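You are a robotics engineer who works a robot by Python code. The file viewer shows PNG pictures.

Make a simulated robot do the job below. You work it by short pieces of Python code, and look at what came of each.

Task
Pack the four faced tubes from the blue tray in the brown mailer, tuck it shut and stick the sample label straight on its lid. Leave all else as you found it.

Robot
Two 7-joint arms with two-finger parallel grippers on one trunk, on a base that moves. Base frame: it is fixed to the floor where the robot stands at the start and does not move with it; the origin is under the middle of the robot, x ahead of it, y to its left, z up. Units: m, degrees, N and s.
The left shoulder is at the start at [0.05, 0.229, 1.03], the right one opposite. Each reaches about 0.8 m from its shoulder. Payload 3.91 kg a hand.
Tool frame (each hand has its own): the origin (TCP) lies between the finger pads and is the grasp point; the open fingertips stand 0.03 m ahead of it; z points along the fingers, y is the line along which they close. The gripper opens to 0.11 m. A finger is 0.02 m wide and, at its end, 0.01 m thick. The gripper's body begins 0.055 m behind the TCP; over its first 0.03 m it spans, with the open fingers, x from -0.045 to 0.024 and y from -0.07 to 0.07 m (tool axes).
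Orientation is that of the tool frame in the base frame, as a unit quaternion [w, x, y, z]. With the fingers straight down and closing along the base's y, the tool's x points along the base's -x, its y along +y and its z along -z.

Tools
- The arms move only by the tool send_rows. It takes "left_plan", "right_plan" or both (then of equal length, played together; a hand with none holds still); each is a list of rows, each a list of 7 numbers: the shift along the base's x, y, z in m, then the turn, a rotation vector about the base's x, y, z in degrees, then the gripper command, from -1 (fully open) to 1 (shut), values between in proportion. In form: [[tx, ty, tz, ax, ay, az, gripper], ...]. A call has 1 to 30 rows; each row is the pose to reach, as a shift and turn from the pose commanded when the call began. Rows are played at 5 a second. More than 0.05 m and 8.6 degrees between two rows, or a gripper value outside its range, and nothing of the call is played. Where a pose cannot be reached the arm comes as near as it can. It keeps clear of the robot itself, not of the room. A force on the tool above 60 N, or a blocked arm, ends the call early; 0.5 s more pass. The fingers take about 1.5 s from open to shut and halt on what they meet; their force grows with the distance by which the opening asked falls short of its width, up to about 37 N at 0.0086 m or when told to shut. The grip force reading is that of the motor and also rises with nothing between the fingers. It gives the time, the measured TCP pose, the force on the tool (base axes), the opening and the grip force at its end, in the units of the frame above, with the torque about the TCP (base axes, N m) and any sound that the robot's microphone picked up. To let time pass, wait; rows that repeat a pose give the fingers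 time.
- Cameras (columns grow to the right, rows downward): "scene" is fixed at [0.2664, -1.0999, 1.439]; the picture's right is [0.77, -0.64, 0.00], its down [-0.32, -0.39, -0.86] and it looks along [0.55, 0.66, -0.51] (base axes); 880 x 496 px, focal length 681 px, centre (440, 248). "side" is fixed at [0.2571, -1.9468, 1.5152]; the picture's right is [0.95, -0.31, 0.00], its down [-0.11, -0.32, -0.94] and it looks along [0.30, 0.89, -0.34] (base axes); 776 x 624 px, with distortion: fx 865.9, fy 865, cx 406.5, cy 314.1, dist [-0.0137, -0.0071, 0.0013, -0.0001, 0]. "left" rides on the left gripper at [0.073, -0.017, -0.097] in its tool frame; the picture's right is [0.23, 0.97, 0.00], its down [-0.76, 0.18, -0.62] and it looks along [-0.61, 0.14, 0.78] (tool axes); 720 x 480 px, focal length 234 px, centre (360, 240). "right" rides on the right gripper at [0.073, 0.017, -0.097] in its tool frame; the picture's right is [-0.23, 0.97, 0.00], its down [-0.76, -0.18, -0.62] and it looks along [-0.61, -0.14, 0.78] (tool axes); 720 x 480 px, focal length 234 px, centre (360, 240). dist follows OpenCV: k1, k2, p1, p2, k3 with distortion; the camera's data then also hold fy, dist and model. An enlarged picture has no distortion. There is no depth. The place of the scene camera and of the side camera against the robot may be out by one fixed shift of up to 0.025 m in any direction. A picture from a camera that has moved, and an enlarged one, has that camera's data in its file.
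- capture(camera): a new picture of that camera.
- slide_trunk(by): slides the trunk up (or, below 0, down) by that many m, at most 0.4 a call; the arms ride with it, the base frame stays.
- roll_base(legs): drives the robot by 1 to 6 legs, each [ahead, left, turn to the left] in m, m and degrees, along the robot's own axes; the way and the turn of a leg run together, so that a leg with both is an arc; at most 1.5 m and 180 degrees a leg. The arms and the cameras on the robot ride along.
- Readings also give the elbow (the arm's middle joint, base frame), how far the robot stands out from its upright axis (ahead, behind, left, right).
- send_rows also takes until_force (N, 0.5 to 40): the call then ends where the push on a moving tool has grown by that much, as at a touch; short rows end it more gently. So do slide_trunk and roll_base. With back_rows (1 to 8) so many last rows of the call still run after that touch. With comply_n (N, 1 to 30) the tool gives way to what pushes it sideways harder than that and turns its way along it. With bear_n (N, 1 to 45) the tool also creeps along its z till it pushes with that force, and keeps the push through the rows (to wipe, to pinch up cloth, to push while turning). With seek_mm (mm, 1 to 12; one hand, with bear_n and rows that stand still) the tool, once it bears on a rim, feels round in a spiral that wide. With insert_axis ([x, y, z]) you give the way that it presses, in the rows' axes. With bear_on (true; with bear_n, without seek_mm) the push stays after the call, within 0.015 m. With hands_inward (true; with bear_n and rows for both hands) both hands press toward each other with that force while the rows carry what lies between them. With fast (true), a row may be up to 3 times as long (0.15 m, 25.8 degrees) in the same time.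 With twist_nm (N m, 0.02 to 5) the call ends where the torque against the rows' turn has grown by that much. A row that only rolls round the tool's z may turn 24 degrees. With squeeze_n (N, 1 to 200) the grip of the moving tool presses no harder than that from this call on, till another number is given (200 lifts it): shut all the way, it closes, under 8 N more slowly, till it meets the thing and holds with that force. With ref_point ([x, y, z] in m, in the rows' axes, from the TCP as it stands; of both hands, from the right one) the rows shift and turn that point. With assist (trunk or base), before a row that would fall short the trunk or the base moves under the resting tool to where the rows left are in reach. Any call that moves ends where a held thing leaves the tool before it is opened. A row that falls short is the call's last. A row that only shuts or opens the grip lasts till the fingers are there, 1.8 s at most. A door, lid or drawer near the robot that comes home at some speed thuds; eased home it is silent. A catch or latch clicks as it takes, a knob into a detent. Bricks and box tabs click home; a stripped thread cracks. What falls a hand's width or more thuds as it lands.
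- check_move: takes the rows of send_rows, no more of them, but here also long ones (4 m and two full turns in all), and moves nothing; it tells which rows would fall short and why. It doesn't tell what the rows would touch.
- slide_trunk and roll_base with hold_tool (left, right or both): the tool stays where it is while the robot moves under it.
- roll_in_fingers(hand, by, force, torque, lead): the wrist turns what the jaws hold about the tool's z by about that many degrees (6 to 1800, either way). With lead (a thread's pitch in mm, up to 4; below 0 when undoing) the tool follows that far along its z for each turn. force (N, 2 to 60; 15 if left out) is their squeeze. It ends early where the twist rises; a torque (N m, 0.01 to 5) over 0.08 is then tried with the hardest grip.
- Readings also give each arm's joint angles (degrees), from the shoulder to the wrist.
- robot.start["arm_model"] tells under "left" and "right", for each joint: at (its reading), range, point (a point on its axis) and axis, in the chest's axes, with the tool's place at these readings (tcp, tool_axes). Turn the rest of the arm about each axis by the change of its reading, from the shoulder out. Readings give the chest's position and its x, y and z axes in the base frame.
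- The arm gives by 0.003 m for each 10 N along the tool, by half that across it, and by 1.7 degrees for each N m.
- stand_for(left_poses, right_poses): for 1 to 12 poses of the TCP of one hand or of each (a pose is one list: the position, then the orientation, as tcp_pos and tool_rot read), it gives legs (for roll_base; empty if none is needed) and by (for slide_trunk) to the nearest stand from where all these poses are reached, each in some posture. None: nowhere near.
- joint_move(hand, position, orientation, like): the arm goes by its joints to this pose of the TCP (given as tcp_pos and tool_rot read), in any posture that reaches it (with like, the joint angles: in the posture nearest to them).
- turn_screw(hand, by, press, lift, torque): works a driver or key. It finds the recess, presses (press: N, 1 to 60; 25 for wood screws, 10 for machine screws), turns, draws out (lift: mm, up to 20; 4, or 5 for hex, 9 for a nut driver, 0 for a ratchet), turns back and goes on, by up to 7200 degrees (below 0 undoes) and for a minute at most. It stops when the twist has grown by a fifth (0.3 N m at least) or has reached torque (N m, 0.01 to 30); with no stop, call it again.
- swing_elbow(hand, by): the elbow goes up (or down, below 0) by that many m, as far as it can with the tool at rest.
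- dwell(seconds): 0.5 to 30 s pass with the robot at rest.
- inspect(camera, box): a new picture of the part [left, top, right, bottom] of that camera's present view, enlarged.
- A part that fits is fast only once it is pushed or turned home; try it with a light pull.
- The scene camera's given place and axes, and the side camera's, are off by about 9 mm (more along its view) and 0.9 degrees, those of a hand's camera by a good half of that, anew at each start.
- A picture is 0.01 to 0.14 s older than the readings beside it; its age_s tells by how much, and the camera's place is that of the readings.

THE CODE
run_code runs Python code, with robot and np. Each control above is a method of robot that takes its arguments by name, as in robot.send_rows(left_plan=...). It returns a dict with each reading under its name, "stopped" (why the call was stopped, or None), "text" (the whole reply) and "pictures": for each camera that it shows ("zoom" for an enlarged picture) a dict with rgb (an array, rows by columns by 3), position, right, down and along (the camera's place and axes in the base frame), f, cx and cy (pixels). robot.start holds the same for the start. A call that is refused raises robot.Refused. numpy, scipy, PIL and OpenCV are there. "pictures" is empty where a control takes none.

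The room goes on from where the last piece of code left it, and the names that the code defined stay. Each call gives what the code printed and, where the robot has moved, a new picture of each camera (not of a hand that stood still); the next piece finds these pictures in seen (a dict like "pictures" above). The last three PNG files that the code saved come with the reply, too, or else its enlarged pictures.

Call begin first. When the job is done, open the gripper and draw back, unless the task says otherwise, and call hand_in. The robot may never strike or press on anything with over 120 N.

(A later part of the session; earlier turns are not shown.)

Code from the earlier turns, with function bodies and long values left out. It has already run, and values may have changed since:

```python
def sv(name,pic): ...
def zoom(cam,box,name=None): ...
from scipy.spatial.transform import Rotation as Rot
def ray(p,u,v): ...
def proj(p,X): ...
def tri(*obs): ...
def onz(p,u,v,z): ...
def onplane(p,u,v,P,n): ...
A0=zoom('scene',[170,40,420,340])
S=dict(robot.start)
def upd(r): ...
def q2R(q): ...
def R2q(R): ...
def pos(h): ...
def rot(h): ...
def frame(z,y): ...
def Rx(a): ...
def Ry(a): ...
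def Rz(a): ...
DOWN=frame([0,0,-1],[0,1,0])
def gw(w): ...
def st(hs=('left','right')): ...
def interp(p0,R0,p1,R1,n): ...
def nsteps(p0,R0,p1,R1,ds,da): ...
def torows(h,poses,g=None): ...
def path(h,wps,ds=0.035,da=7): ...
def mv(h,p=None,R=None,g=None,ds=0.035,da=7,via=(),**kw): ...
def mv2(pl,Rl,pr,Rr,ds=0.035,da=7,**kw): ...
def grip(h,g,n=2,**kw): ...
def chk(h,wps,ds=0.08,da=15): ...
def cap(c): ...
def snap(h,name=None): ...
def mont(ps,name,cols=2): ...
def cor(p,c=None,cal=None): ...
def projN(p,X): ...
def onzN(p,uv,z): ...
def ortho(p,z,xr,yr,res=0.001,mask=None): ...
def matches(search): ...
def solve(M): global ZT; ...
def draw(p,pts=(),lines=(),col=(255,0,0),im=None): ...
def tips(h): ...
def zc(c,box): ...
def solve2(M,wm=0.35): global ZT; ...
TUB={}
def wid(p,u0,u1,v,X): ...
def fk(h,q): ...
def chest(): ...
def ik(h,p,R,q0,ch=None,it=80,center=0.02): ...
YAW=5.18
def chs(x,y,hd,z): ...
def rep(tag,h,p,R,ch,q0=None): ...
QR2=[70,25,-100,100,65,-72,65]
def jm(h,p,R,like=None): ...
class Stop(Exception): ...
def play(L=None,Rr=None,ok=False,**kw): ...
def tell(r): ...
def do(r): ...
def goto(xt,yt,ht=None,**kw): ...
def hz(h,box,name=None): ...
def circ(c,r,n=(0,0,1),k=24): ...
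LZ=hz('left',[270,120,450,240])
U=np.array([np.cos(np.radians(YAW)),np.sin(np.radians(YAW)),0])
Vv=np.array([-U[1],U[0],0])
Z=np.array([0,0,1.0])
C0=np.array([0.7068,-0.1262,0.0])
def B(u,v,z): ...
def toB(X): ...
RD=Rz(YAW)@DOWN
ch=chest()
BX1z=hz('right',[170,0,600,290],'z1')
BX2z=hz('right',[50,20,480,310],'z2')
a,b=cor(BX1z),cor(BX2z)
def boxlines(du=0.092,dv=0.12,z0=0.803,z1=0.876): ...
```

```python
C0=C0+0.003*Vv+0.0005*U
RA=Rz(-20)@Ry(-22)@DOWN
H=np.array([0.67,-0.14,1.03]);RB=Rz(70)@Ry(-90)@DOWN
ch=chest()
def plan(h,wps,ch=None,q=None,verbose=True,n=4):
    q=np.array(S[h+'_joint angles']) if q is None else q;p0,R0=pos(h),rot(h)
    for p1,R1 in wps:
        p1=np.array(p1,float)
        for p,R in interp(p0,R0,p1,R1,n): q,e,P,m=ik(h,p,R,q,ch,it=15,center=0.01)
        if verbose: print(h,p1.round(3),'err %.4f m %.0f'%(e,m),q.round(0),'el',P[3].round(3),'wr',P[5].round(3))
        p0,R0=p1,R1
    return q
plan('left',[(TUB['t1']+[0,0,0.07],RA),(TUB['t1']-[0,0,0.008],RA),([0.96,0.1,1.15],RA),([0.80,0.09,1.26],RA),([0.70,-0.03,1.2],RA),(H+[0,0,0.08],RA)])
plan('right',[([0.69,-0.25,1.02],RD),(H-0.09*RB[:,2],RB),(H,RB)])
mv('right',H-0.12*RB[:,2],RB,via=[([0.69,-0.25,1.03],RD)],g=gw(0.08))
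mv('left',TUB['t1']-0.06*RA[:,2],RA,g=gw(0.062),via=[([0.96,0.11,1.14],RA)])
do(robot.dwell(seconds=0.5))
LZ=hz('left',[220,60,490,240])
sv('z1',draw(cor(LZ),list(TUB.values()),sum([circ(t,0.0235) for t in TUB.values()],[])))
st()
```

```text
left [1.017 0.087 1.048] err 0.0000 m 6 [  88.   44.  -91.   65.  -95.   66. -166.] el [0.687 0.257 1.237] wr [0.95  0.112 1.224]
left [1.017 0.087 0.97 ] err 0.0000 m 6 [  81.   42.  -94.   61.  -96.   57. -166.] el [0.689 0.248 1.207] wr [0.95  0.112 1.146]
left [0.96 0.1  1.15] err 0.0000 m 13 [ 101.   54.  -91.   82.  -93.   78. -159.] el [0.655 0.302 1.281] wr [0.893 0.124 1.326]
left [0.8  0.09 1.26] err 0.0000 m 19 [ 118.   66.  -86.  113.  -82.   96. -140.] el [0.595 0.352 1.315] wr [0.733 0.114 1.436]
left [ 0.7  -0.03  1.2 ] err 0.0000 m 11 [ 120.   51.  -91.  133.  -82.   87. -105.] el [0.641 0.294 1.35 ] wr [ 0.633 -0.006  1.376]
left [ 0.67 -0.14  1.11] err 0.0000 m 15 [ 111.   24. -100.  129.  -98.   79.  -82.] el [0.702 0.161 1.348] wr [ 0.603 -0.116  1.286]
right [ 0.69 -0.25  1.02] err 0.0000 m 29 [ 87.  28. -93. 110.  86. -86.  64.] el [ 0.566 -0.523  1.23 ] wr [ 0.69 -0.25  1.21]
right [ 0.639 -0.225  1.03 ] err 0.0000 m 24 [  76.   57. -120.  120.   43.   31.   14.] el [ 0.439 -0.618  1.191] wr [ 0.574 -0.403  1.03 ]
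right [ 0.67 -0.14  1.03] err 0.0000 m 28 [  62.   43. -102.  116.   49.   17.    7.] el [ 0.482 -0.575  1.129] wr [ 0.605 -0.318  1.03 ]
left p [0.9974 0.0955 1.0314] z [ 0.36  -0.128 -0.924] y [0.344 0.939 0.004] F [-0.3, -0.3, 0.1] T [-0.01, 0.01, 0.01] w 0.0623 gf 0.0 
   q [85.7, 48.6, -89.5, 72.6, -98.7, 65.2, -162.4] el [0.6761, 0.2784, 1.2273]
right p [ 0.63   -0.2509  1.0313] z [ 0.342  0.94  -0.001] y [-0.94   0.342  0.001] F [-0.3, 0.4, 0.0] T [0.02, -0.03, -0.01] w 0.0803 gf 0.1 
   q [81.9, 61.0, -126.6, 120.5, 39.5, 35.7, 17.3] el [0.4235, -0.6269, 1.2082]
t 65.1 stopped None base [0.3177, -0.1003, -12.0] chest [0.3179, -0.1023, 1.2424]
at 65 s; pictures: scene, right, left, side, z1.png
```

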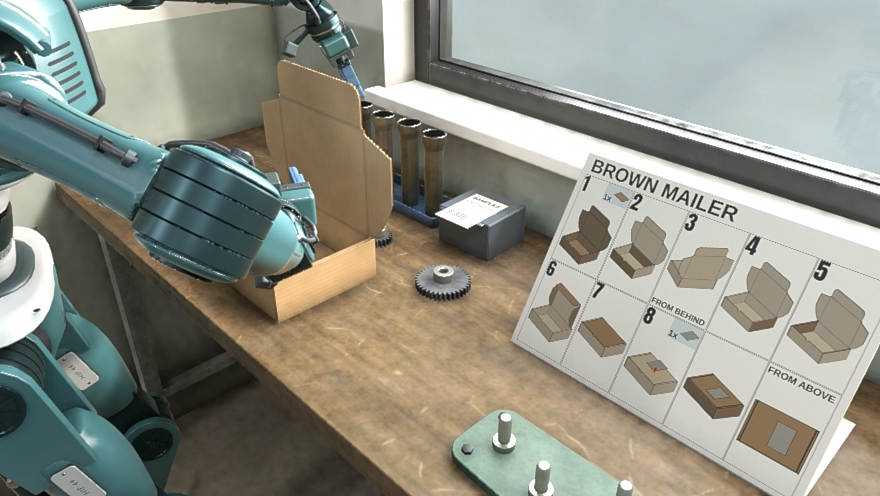

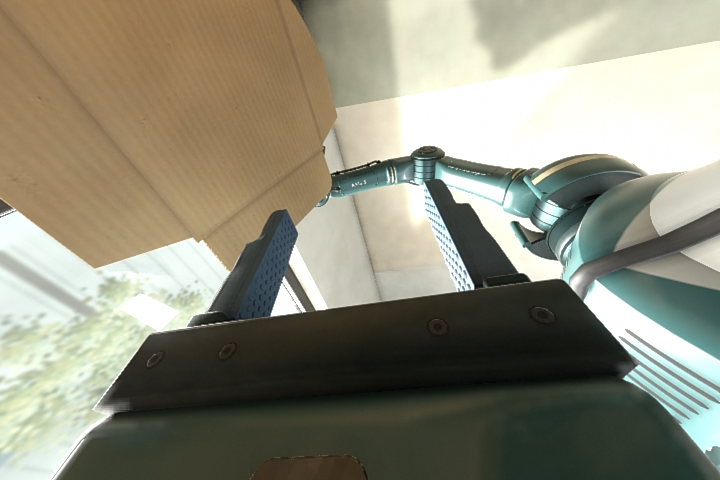

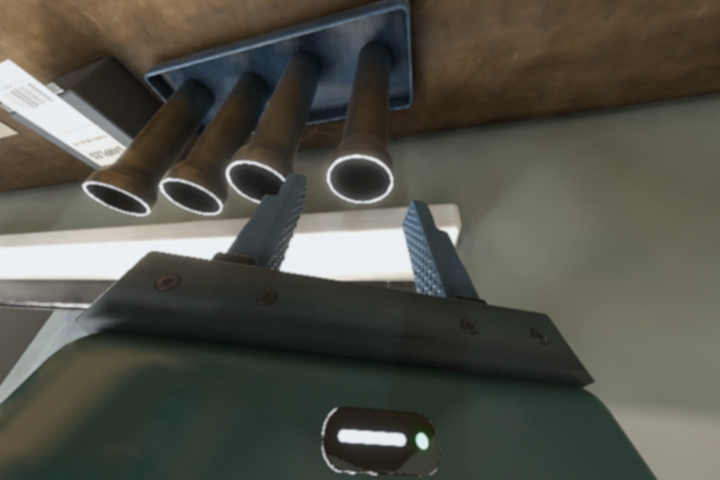

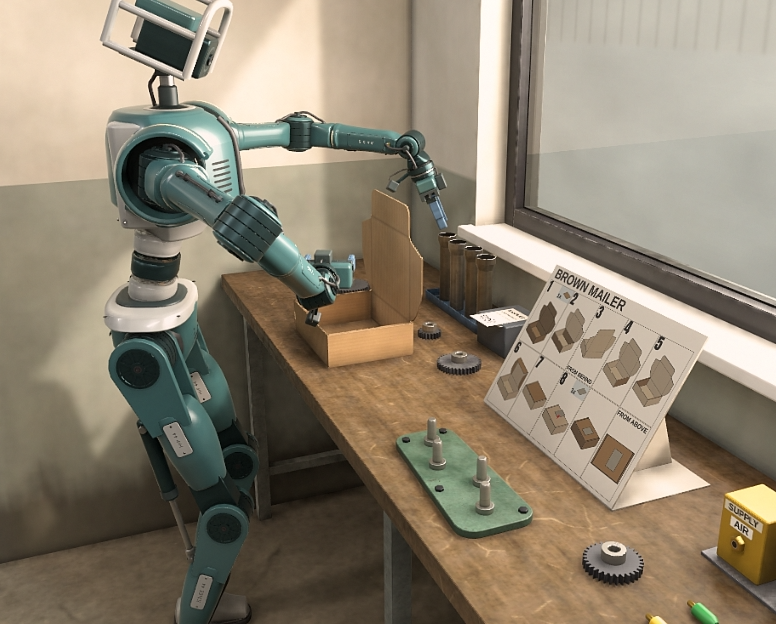

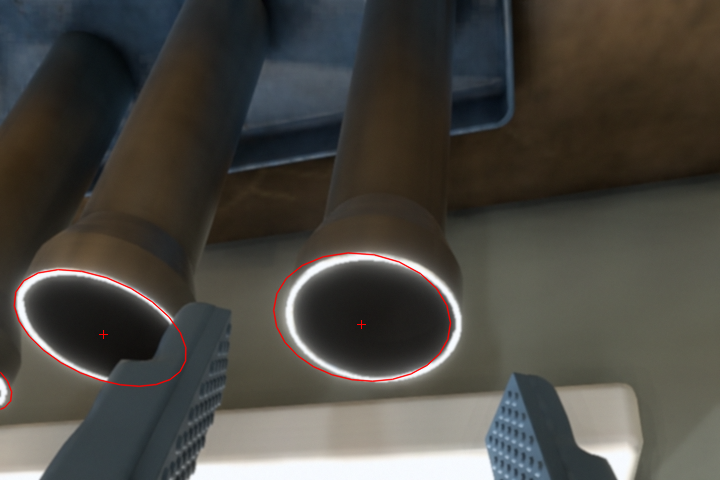

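```python
TUB['t1']=onz(cor(LZ),371,325,0.978);print(TUB['t1'])
def fine(h,p,R,tol=0.0007,n=2):
    for _ in range(n):
        if np.linalg.norm(pos(h)-p)<tol and np.degrees(Rot.from_matrix(R@rot(h).T).magnitude())<0.3: break
        mv(h,p,R)
def pick(k):
    t=TUB[k]
    fine('left',t+[0,0,0.045],RA)
    mv('left',t-[0,0,0.008],RA,ds=0.015);fine('left',t-[0,0,0.008],RA)
    print('at',pos('left')-t,S['left_force'])
    grip('left',1.0,n=3,squeeze_n=30)
    st(['left'])
    assert 0.04<S['left_width']<0.05
    global TOP
    TOP=rot('left').T@(t-pos('left'))
    mv('left',pos('left')+[0,0,0.05],RA,ds=0.015)
    do(robot.dwell(seconds=0.5));st(['left'])
pick('t1')
```

```text
[1.0171 0.0897 0.978 ]
at [-0.0002  0.0003 -0.0074] [-0.1, -0.5, -0.3]
left p [1.017  0.0898 0.9707] z [ 0.354 -0.131 -0.926] y [ 0.336  0.942 -0.005] F [-1.2, -0.1, -0.5] T [0.01, -0.03, 0.01] w 0.0461 gf 28.6 
   q [79.4, 42.6, -89.7, 61.9, -98.6, 58.5, -166.2] el [0.687, 0.2508, 1.1966]
t 69.5 stopped None base [0.3177, -0.1003, -12.0] chest [0.3179, -0.1023, 1.2424]
left p [1.0179 0.0886 1.0196] z [ 0.35  -0.137 -0.927] y [ 0.348  0.937 -0.006] F [0.0, -0.1, -1.9] T [-0.01, 0.0, 0.0] w 0.0461 gf 28.1 
   q [84.0, 43.9, -88.4, 64.3, -97.5, 64.3, -166.4] el [0.6908, 0.2583, 1.2197]
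t 71.2 stopped None base [0.3177, -0.1003, -12.0] chest [0.3182, -0.1022, 1.2424]
at 71 s; pictures: scene, right, left, side
```

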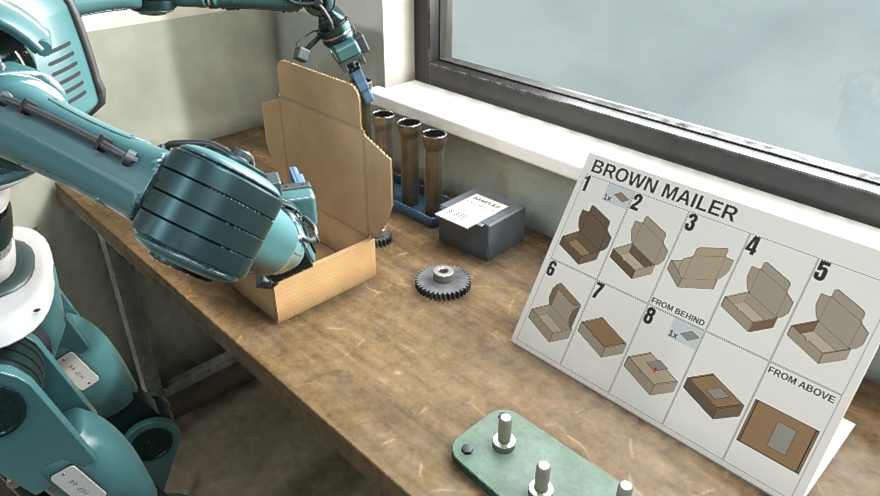

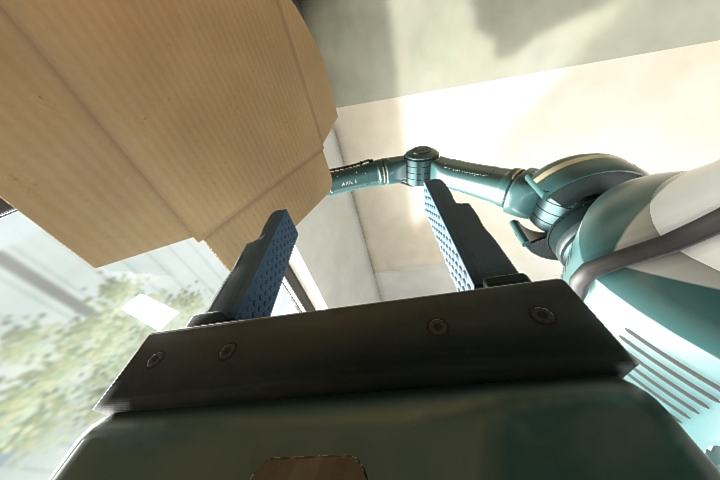

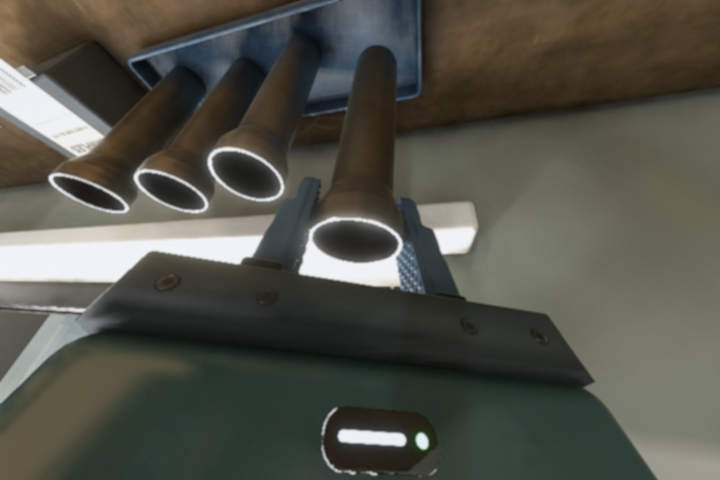

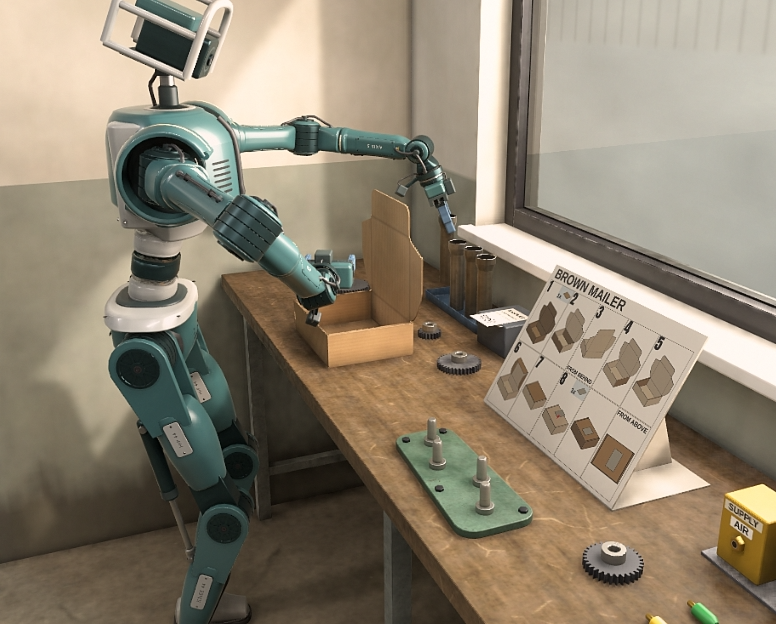

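```python
def carry():
    mv('left',H+[0,0,0.08],RA,via=[([0.96,0.1,1.15],RA),([0.87,0.09,1.26],RA),([0.76,0.07,1.26],RA),([0.69,-0.03,1.2],RA)],ds=0.025)
    fine('left',H+[0,0,0.08],RA)
    do(robot.dwell(seconds=0.5))
def tubelines(top,ax):
    ax=np.array(ax,float)
    return circ(top,0.0235,ax)+circ(top+0.015*ax,0.0235,ax)+circ(top+0.175*ax,0.018,ax)+[(top,top+0.175*ax)]
carry()
top=pos('left')+rot('left')@TOP;ax=rot('left')@RA.T@np.array([0,0,-1.0])
p=snap('right');sv('z1',draw(cor(p),lines=tubelines(top,ax)))
p=zc('side',[280,170,420,340]);sv('z2',draw(cor(p),lines=tubelines(top,ax)))
st()
```

```text
left p [ 0.6706 -0.139   1.1085] z [ 0.354 -0.129 -0.926] y [0.345 0.939 0.001] F [0.5, 0.2, -2.3] T [-0.03, 0.01, 0.02] w 0.0461 gf 28.9 
   q [102.6, 25.2, -91.6, 129.3, -100.8, 88.2, -83.4] el [0.7146, 0.1639, 1.3046]
right p [ 0.6295 -0.2516  1.0312] z [ 0.34   0.94  -0.003] y [-0.94   0.34   0.002] F [0.7, 0.2, -0.6] T [-0.02, 0.01, 0.01] w 0.0803 gf 0.0 
   q [82.3, 61.2, -126.7, 120.8, 39.4, 35.5, 17.7] el [0.4219, -0.6297, 1.2092]
t 79.1 stopped None base [0.3177, -0.1003, -12.0] chest [0.3181, -0.1024, 1.2408]
at 79 s; pictures: scene, left, side, z1.png, z2.png
```

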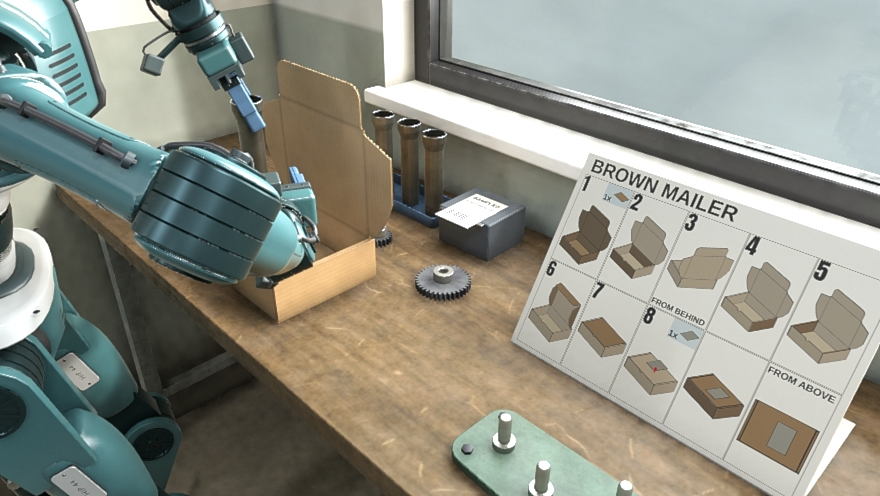

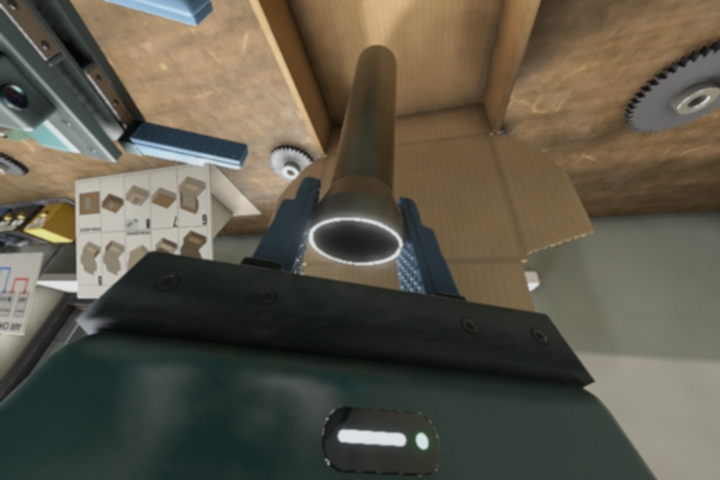

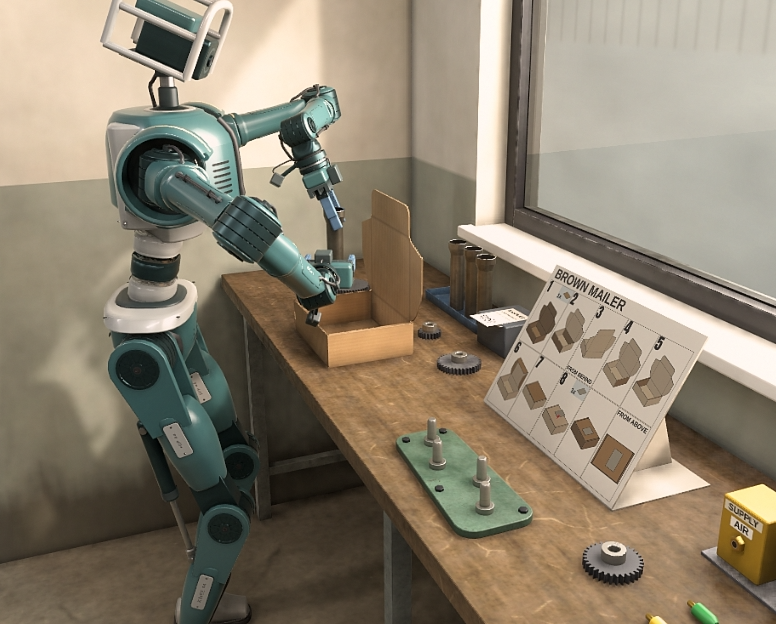

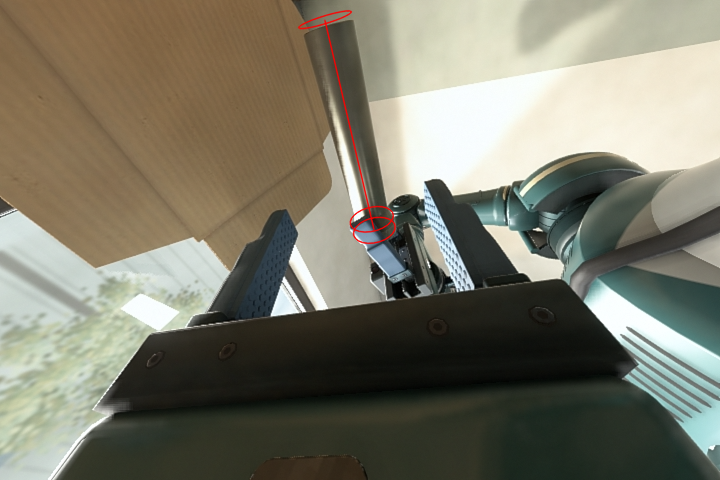

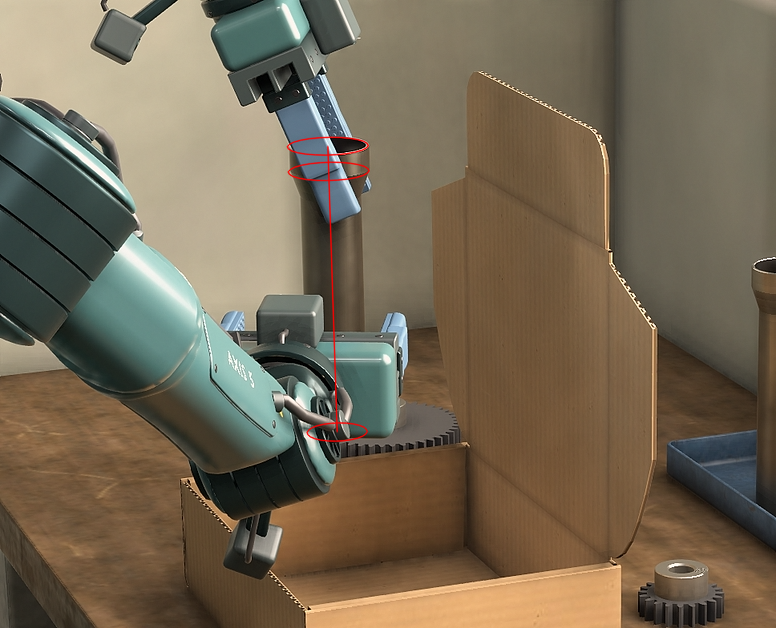

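```python
def handover():
    top=pos('left')+rot('left')@TOP;ax=rot('left')@RA.T@np.array([0,0,-1.0])
    c=top+0.0875*ax
    fine('right',c-0.07*RB[:,2],RB,tol=0.002)
    mv('right',c-0.015*RB[:,2],RB,ds=0.02);fine('right',c-0.015*RB[:,2],RB)
    print('off',rot('right').T@(c-pos('right')))
    grip('right',1.0,n=3,squeeze_n=30);st()
    assert 0.032<S['right_width']<0.038
    grip('left',gw(0.075),n=3)
    mv('left',pos('left')+[0,0,0.06],RA,ds=0.02)
    mv('left',[0.80,0.10,1.22],RA,via=[([0.70,-0.03,1.21],RA)])
    st()
handover()
p=hz('right',[200,0,560,300]);c=pos('right')+rot('right')@[0,0,0.015];ax=rot('right')[:,0]
sv('z1',draw(cor(p),lines=tubelines(c-0.0875*ax,ax)))
p=zc('side',[280,170,420,340]);sv('z2',draw(cor(p),lines=tubelines(c-0.0875*ax,ax)))
```

```text
off [ 0.0018 -0.0001  0.0141]
left p [ 0.6707 -0.1386  1.1087] z [ 0.348 -0.13  -0.929] y [ 0.345  0.939 -0.002] F [2.1, -0.9, -3.3] T [-0.01, -0.07, 0.01] w 0.0461 gf 28.0 
   q [102.4, 25.5, -91.5, 129.1, -100.5, 88.0, -83.8] el [0.7137, 0.1671, 1.3022]
right p [ 0.666  -0.1525  1.0296] z [0.342 0.94  0.007] y [-0.94   0.342  0.   ] F [-0.1, 0.7, 1.3] T [-0.05, 0.02, 0.02] w 0.0351 gf 27.7 
   q [69.2, 44.4, -110.0, 116.8, 56.7, 22.6, 2.2] el [0.4902, -0.5783, 1.1524]
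t 85.0 stopped None base [0.3177, -0.1003, -12.0] chest [0.3188, -0.1016, 1.2412]
left p [0.7997 0.0999 1.2202] z [ 0.349 -0.133 -0.928] y [ 0.349  0.937 -0.003] F [-0.2, 0.1, -0.9] T [-0.02, 0.01, 0.01] w 0.0753 gf 0.1 
   q [109.8, 69.7, -81.3, 116.5, -85.4, 94.2, -140.5] el [0.5914, 0.362, 1.2843]
right p [ 0.6663 -0.1515  1.0277] z [0.341 0.94  0.006] y [-0.94   0.341  0.001] F [0.4, 0.0, 0.5] T [-0.02, 0.02, 0.01] w 0.0351 gf 27.2 
   q [69.4, 44.7, -109.7, 117.3, 57.0, 22.2, 2.2] el [0.4866, -0.5821, 1.1476]
t 89.7 stopped None base [0.3177, -0.1003, -12.0] chest [0.3187, -0.1026, 1.2374]
at 90 s; pictures: scene, right, left, side, z1.png, z2.png
```

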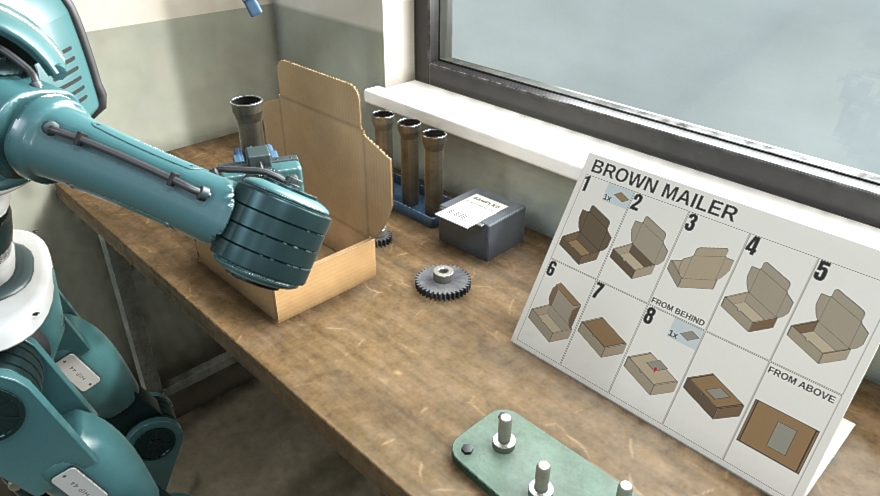

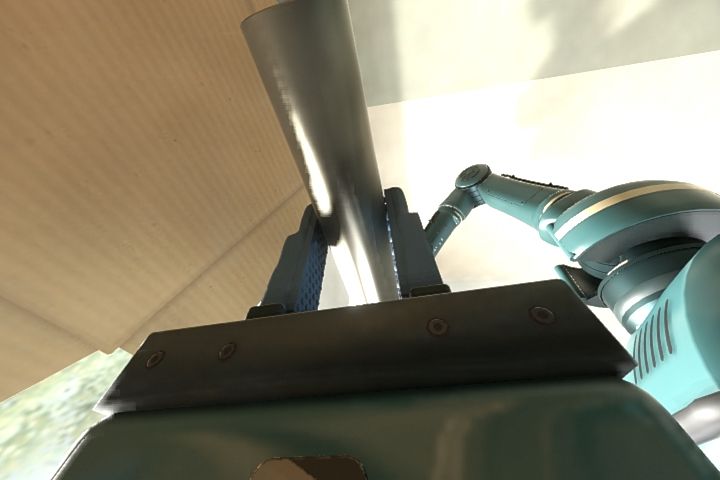

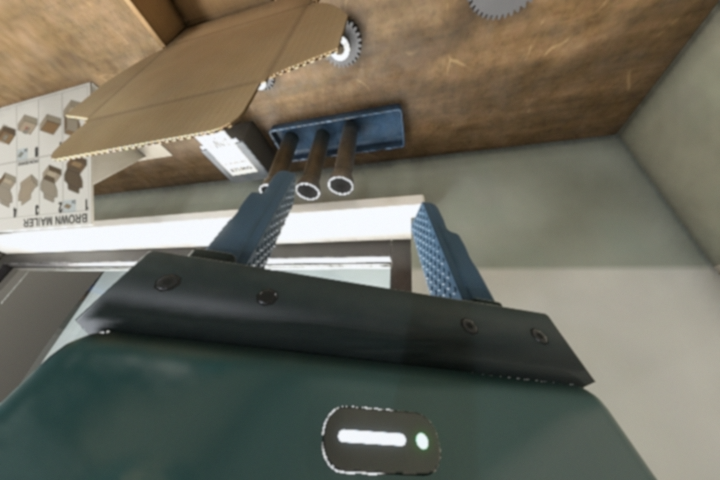

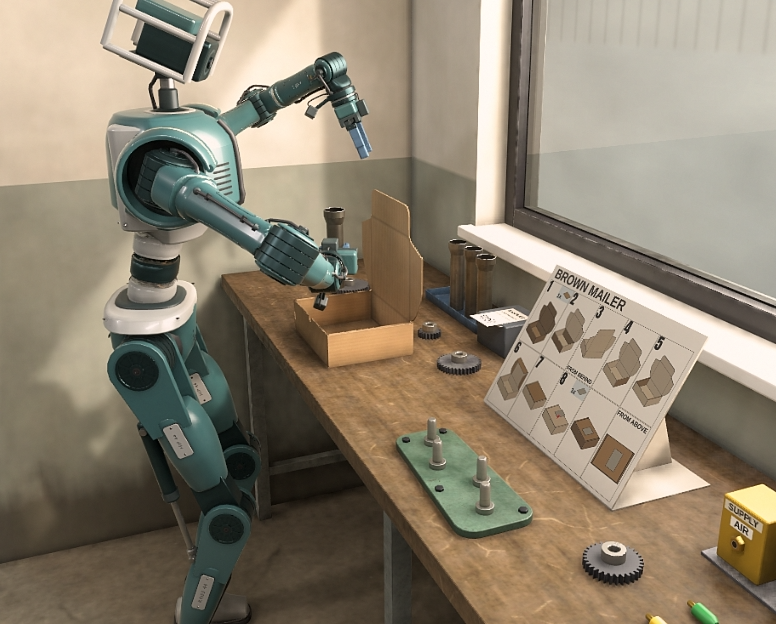

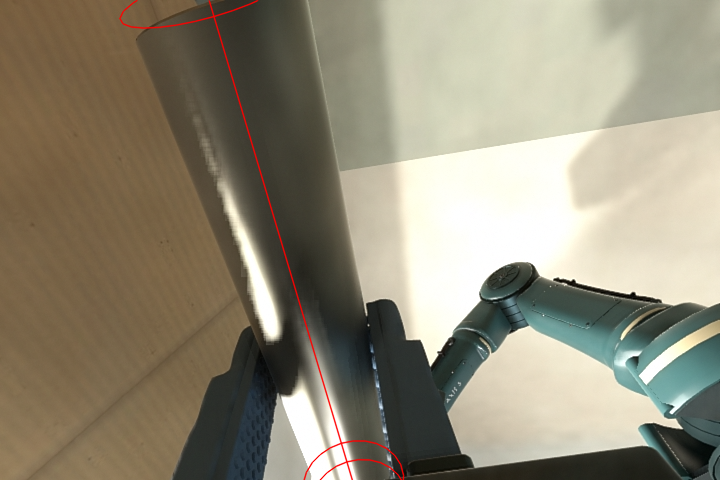

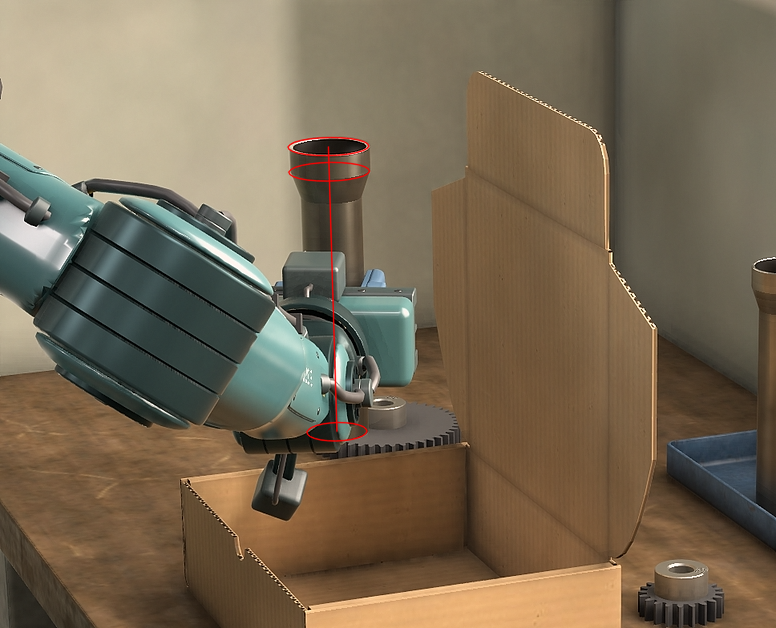

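```python
RP=Rz(YAW)@Ry(-2)@DOWN   # flare end 2 degrees up
def tube_in_hand(dx=0.0):
    c=pos('right')+rot('right')@[dx,0,0.015];ax=rot('right')[:,0];return c-0.0875*ax,ax
def look_place():
    top,ax=tube_in_hand()
    a=hz('right',[150,0,510,240]);sv('z1',draw(cor(a),lines=tubelines(top,ax)+boxlines(0.094),im=None))
    b=zc('side',[285,260,425,375]);sv('z2',draw(cor(b),lines=tubelines(top,ax)+boxlines(0.094)))
    c=zc('scene',[180,150,390,330]);sv('z3',draw(cor(c),lines=tubelines(top,ax)+boxlines(0.094)))
    return a,b,c
mv('right',B(-0.02,-0.02,1.0),RP,da=6,ds=0.025)
mv('right',B(-0.005,0.078,0.925),RP,via=[(B(-0.02,0.06,0.96),RP)],ds=0.025)
fine('right',B(-0.002,0.078,0.92),RP)
st(['right']);print(toB(pos('right')))
a,b,c=look_place()
```

```text
right p [ 0.6977 -0.0461  0.9207] z [ 0.038 -0.004 -0.999] y [-0.088  0.996 -0.008] F [-0.4, 0.9, 0.0] T [-0.01, 0.02, -0.02] w 0.0351 gf 27.2 
   q [62.8, -8.1, -85.7, 81.5, 59.9, -93.1, 70.2] el [0.597, -0.3322, 1.1007]
t 96.9 stopped None base [0.3177, -0.1003, -12.0] chest [0.3174, -0.1019, 1.2392]
[-0.0023  0.0776  0.9207]
at 97 s; pictures: scene, right, side, z1.png, z2.png, z3.png
```

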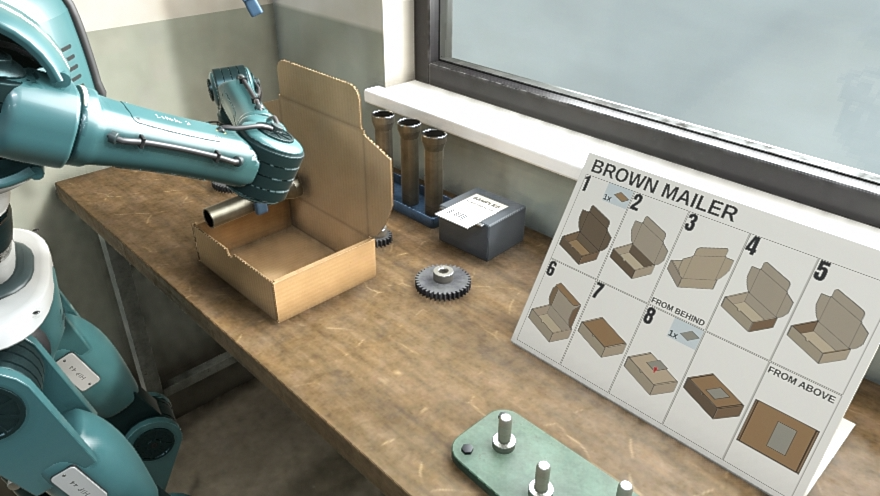

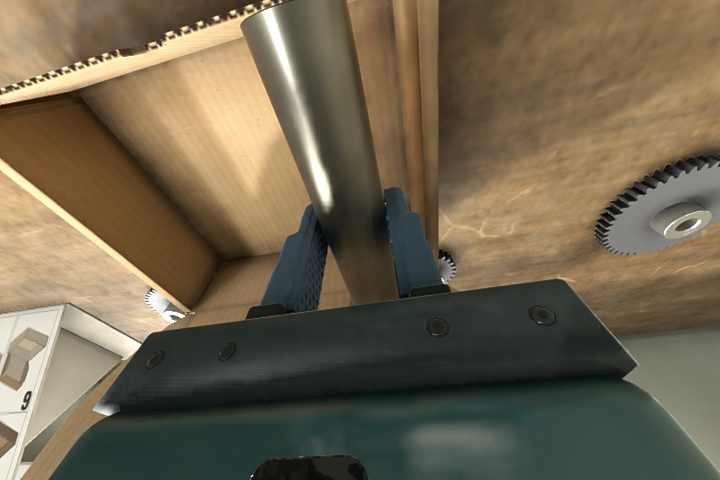

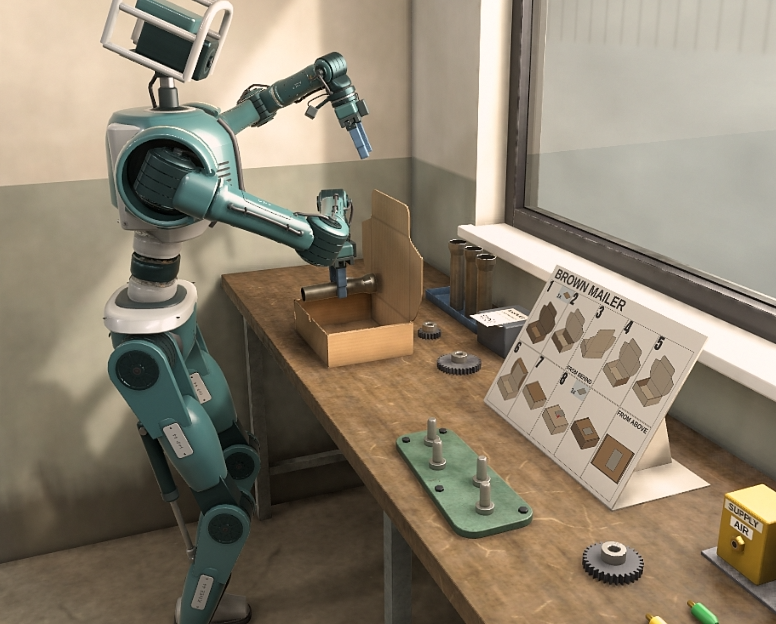

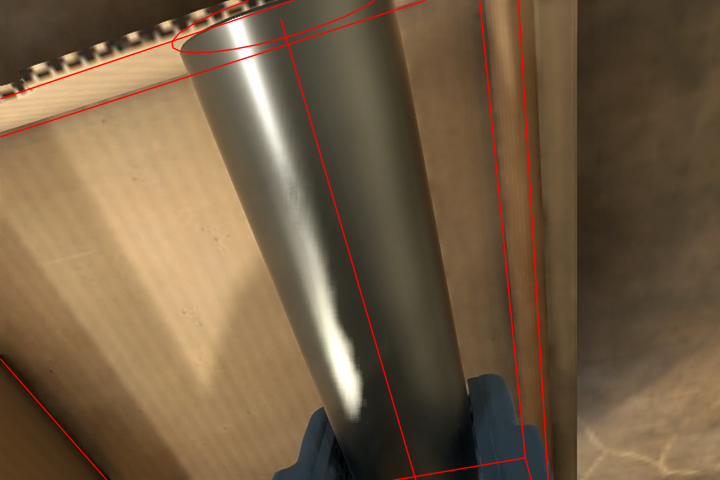

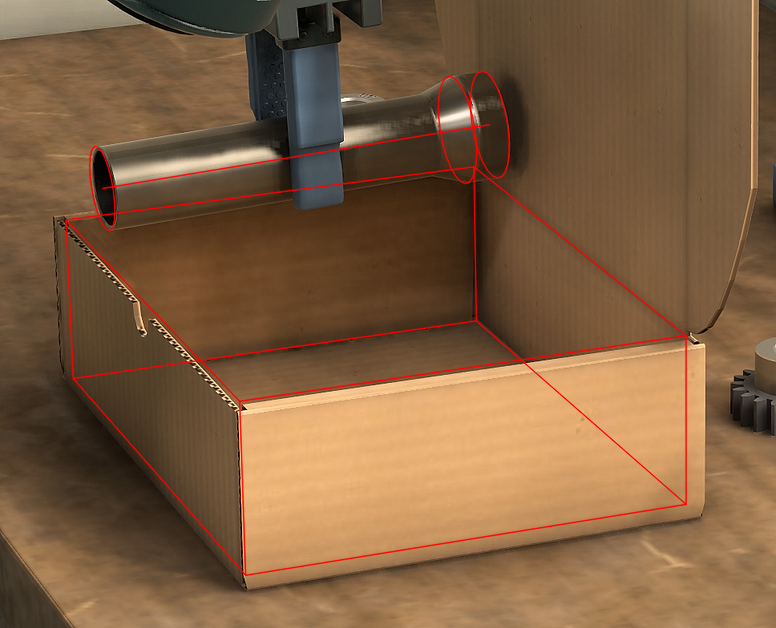

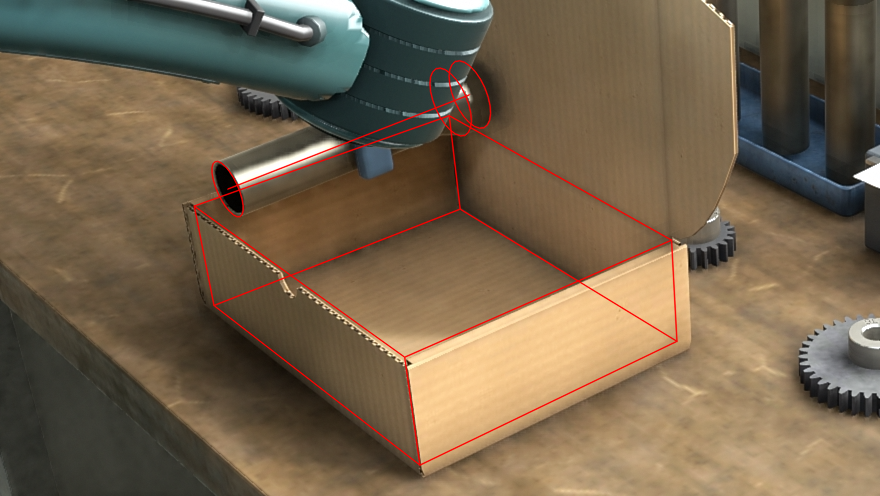

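```python
def put(v,u=0.004):
    fine('right',B(0.001,v,0.91),RP)
    r=mv('right',B(0.0015,v,0.848),RP,ds=0.01,until_force=4)
    print(r['stopped'],toB(pos('right')),S['right_force'])
    if r['stopped']: raise Stop('early touch')
    fine('right',B(u-0.0005,v,0.846),RP)
    r=mv('right',B(u-0.0005,v,0.835),RP,ds=0.002,until_force=2.5)
    print(r['stopped'],toB(pos('right')),S['right_force'],S['right_wrist_torque'])
    grip('right',gw(0.0405),n=4)
    print(S['right_width'],S['right_force'])
    mv('right',pos('right')+[0,0,0.06],None,ds=0.012)
    mv('right',B(-0.03,v-0.03,0.97),RD)
put(0.078)
do(robot.dwell(seconds=1))
b=zc('side',[285,260,425,375]);sv('z2',draw(cor(b),lines=boxlines(0.094)))
```

```text
None [0.0019 0.0774 0.8476] [-0.6, 0.5, 0.7]
  >> stopped in row 6 (right hand): the force on the tool changed by as much as was asked; the commanded pose now lies on the row's line, as far along as the tool got
stopped in row 6 (right hand): the force on the tool changed by as much as was asked; the commanded pose now lies on the row's line, as far along as the tool got [0.0022 0.0785 0.8385] [0.1, -0.2, -0.2] [0.0, 0.12, 0.0]
0.0402 [0.4, 0.0, -0.3]
at 109 s; pictures: scene, right, side, z2.png
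```

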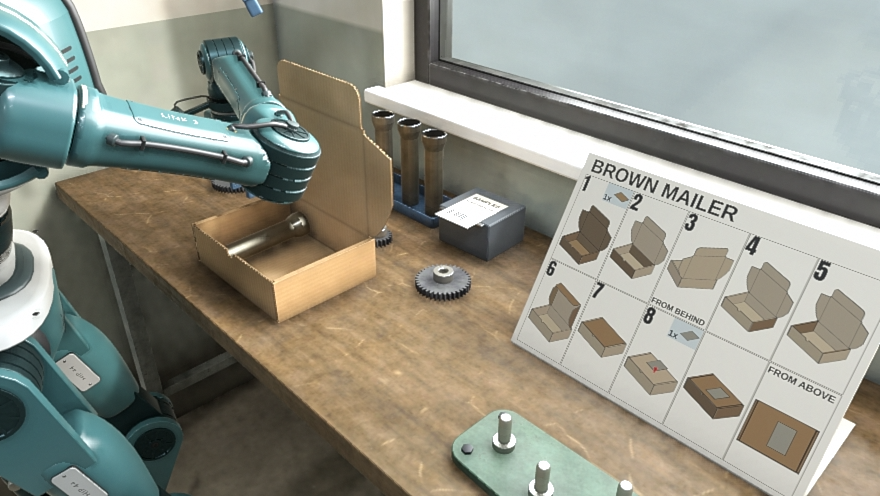

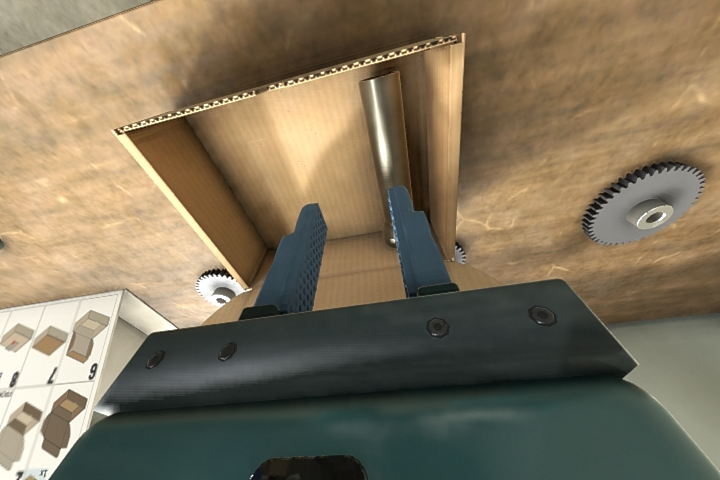

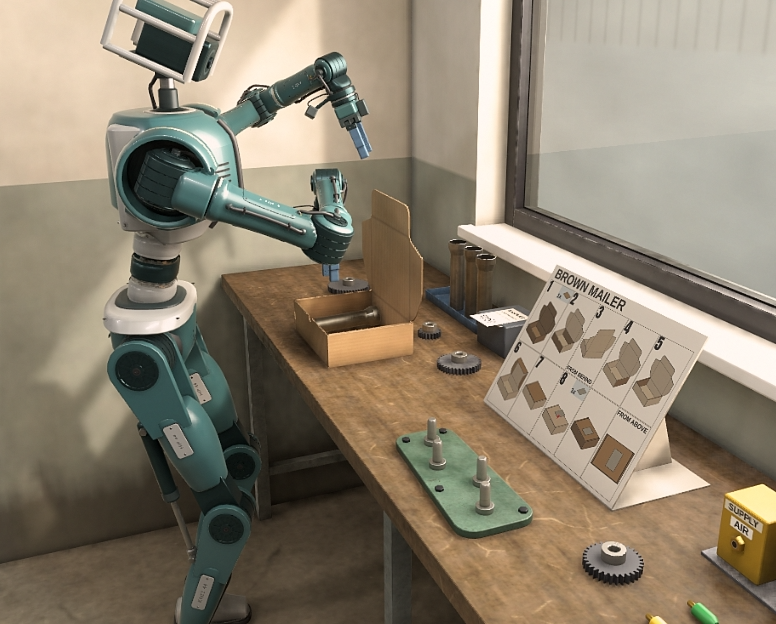

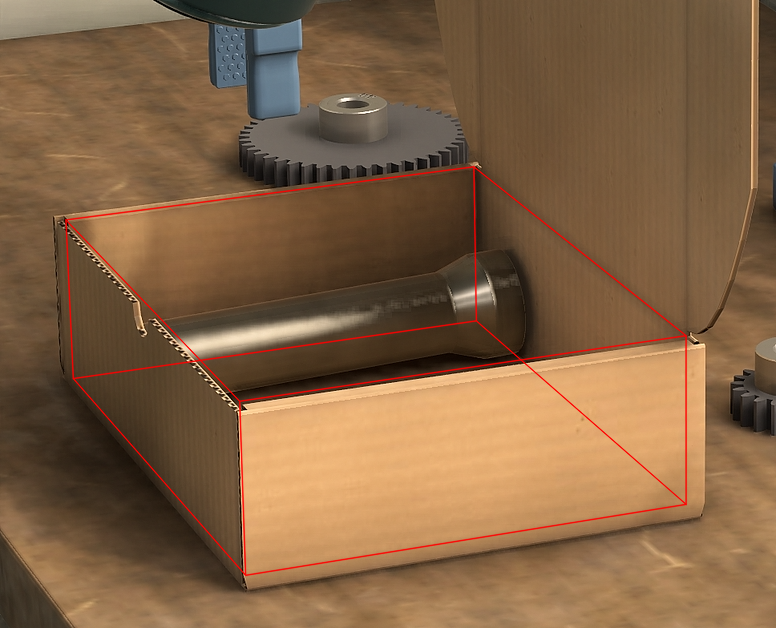

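```python
def park_right():
    mv('right',H-0.12*RB[:,2],RB,via=[([0.68,-0.2,1.02],RD)],g=gw(0.08))
def approach(k):
    mv('left',TUB[k]-0.06*RA[:,2],RA,g=gw(0.062),via=[([0.93,0.09,1.2],RA),(TUB[k]+[-0.03,0.01,0.12],RA)])
    do(robot.dwell(seconds=0.5))
    p=hz('left',[220,60,490,240])
    sv('z1',draw(cor(p),list(TUB.values()),sum([circ(t,0.0235) for t in TUB.values()],[])))
    st(['left'])
    return p
plan('left',[(TUB['t2']+[0,0,0.07],RA),(TUB['t2']-[0,0,0.008],RA),(TUB['t3']-[0,0,0.008],RA),(TUB['t4']-[0,0,0.008],RA)])
park_right()
LZ=approach('t2')
```

```text
left [1.017 0.012 1.048] err 0.0000 m 14 [  90.   35.  -93.   63.  -97.   67. -158.] el [0.708 0.214 1.236] wr [0.951 0.036 1.224]
left [1.017 0.012 0.97 ] err 0.0000 m 14 [  83.   33.  -96.   60.  -98.   58. -158.] el [0.709 0.206 1.204] wr [0.951 0.036 1.146]
left [ 1.031 -0.057  0.969] err 0.0000 m 14 [  83.   20.  -96.   47.  -97.   59. -158.] el [0.722 0.137 1.2  ] wr [ 0.964 -0.032  1.145]
left [ 1.031 -0.135  0.97 ] err 0.0000 m 12 [  83.    5.  -95.   30.  -96.   60. -160.] el [0.717 0.054 1.194] wr [ 0.964 -0.111  1.146]
left p [0.9971 0.0206 1.032 ] z [ 0.352 -0.129 -0.927] y [0.345 0.939 0.001] F [0.1, -0.1, -0.2] T [-0.03, 0.0, 0.0] w 0.0619 gf 0.0 
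   q [87.3, 39.5, -90.5, 70.8, -100.5, 67.1, -154.6] el [0.7014, 0.2375, 1.2272]
t 116.6 stopped None base [0.3177, -0.1003, -12.0] chest [0.3174, -0.101, 1.2365]
at 117 s; pictures: scene, right, left, side, z1.png
```

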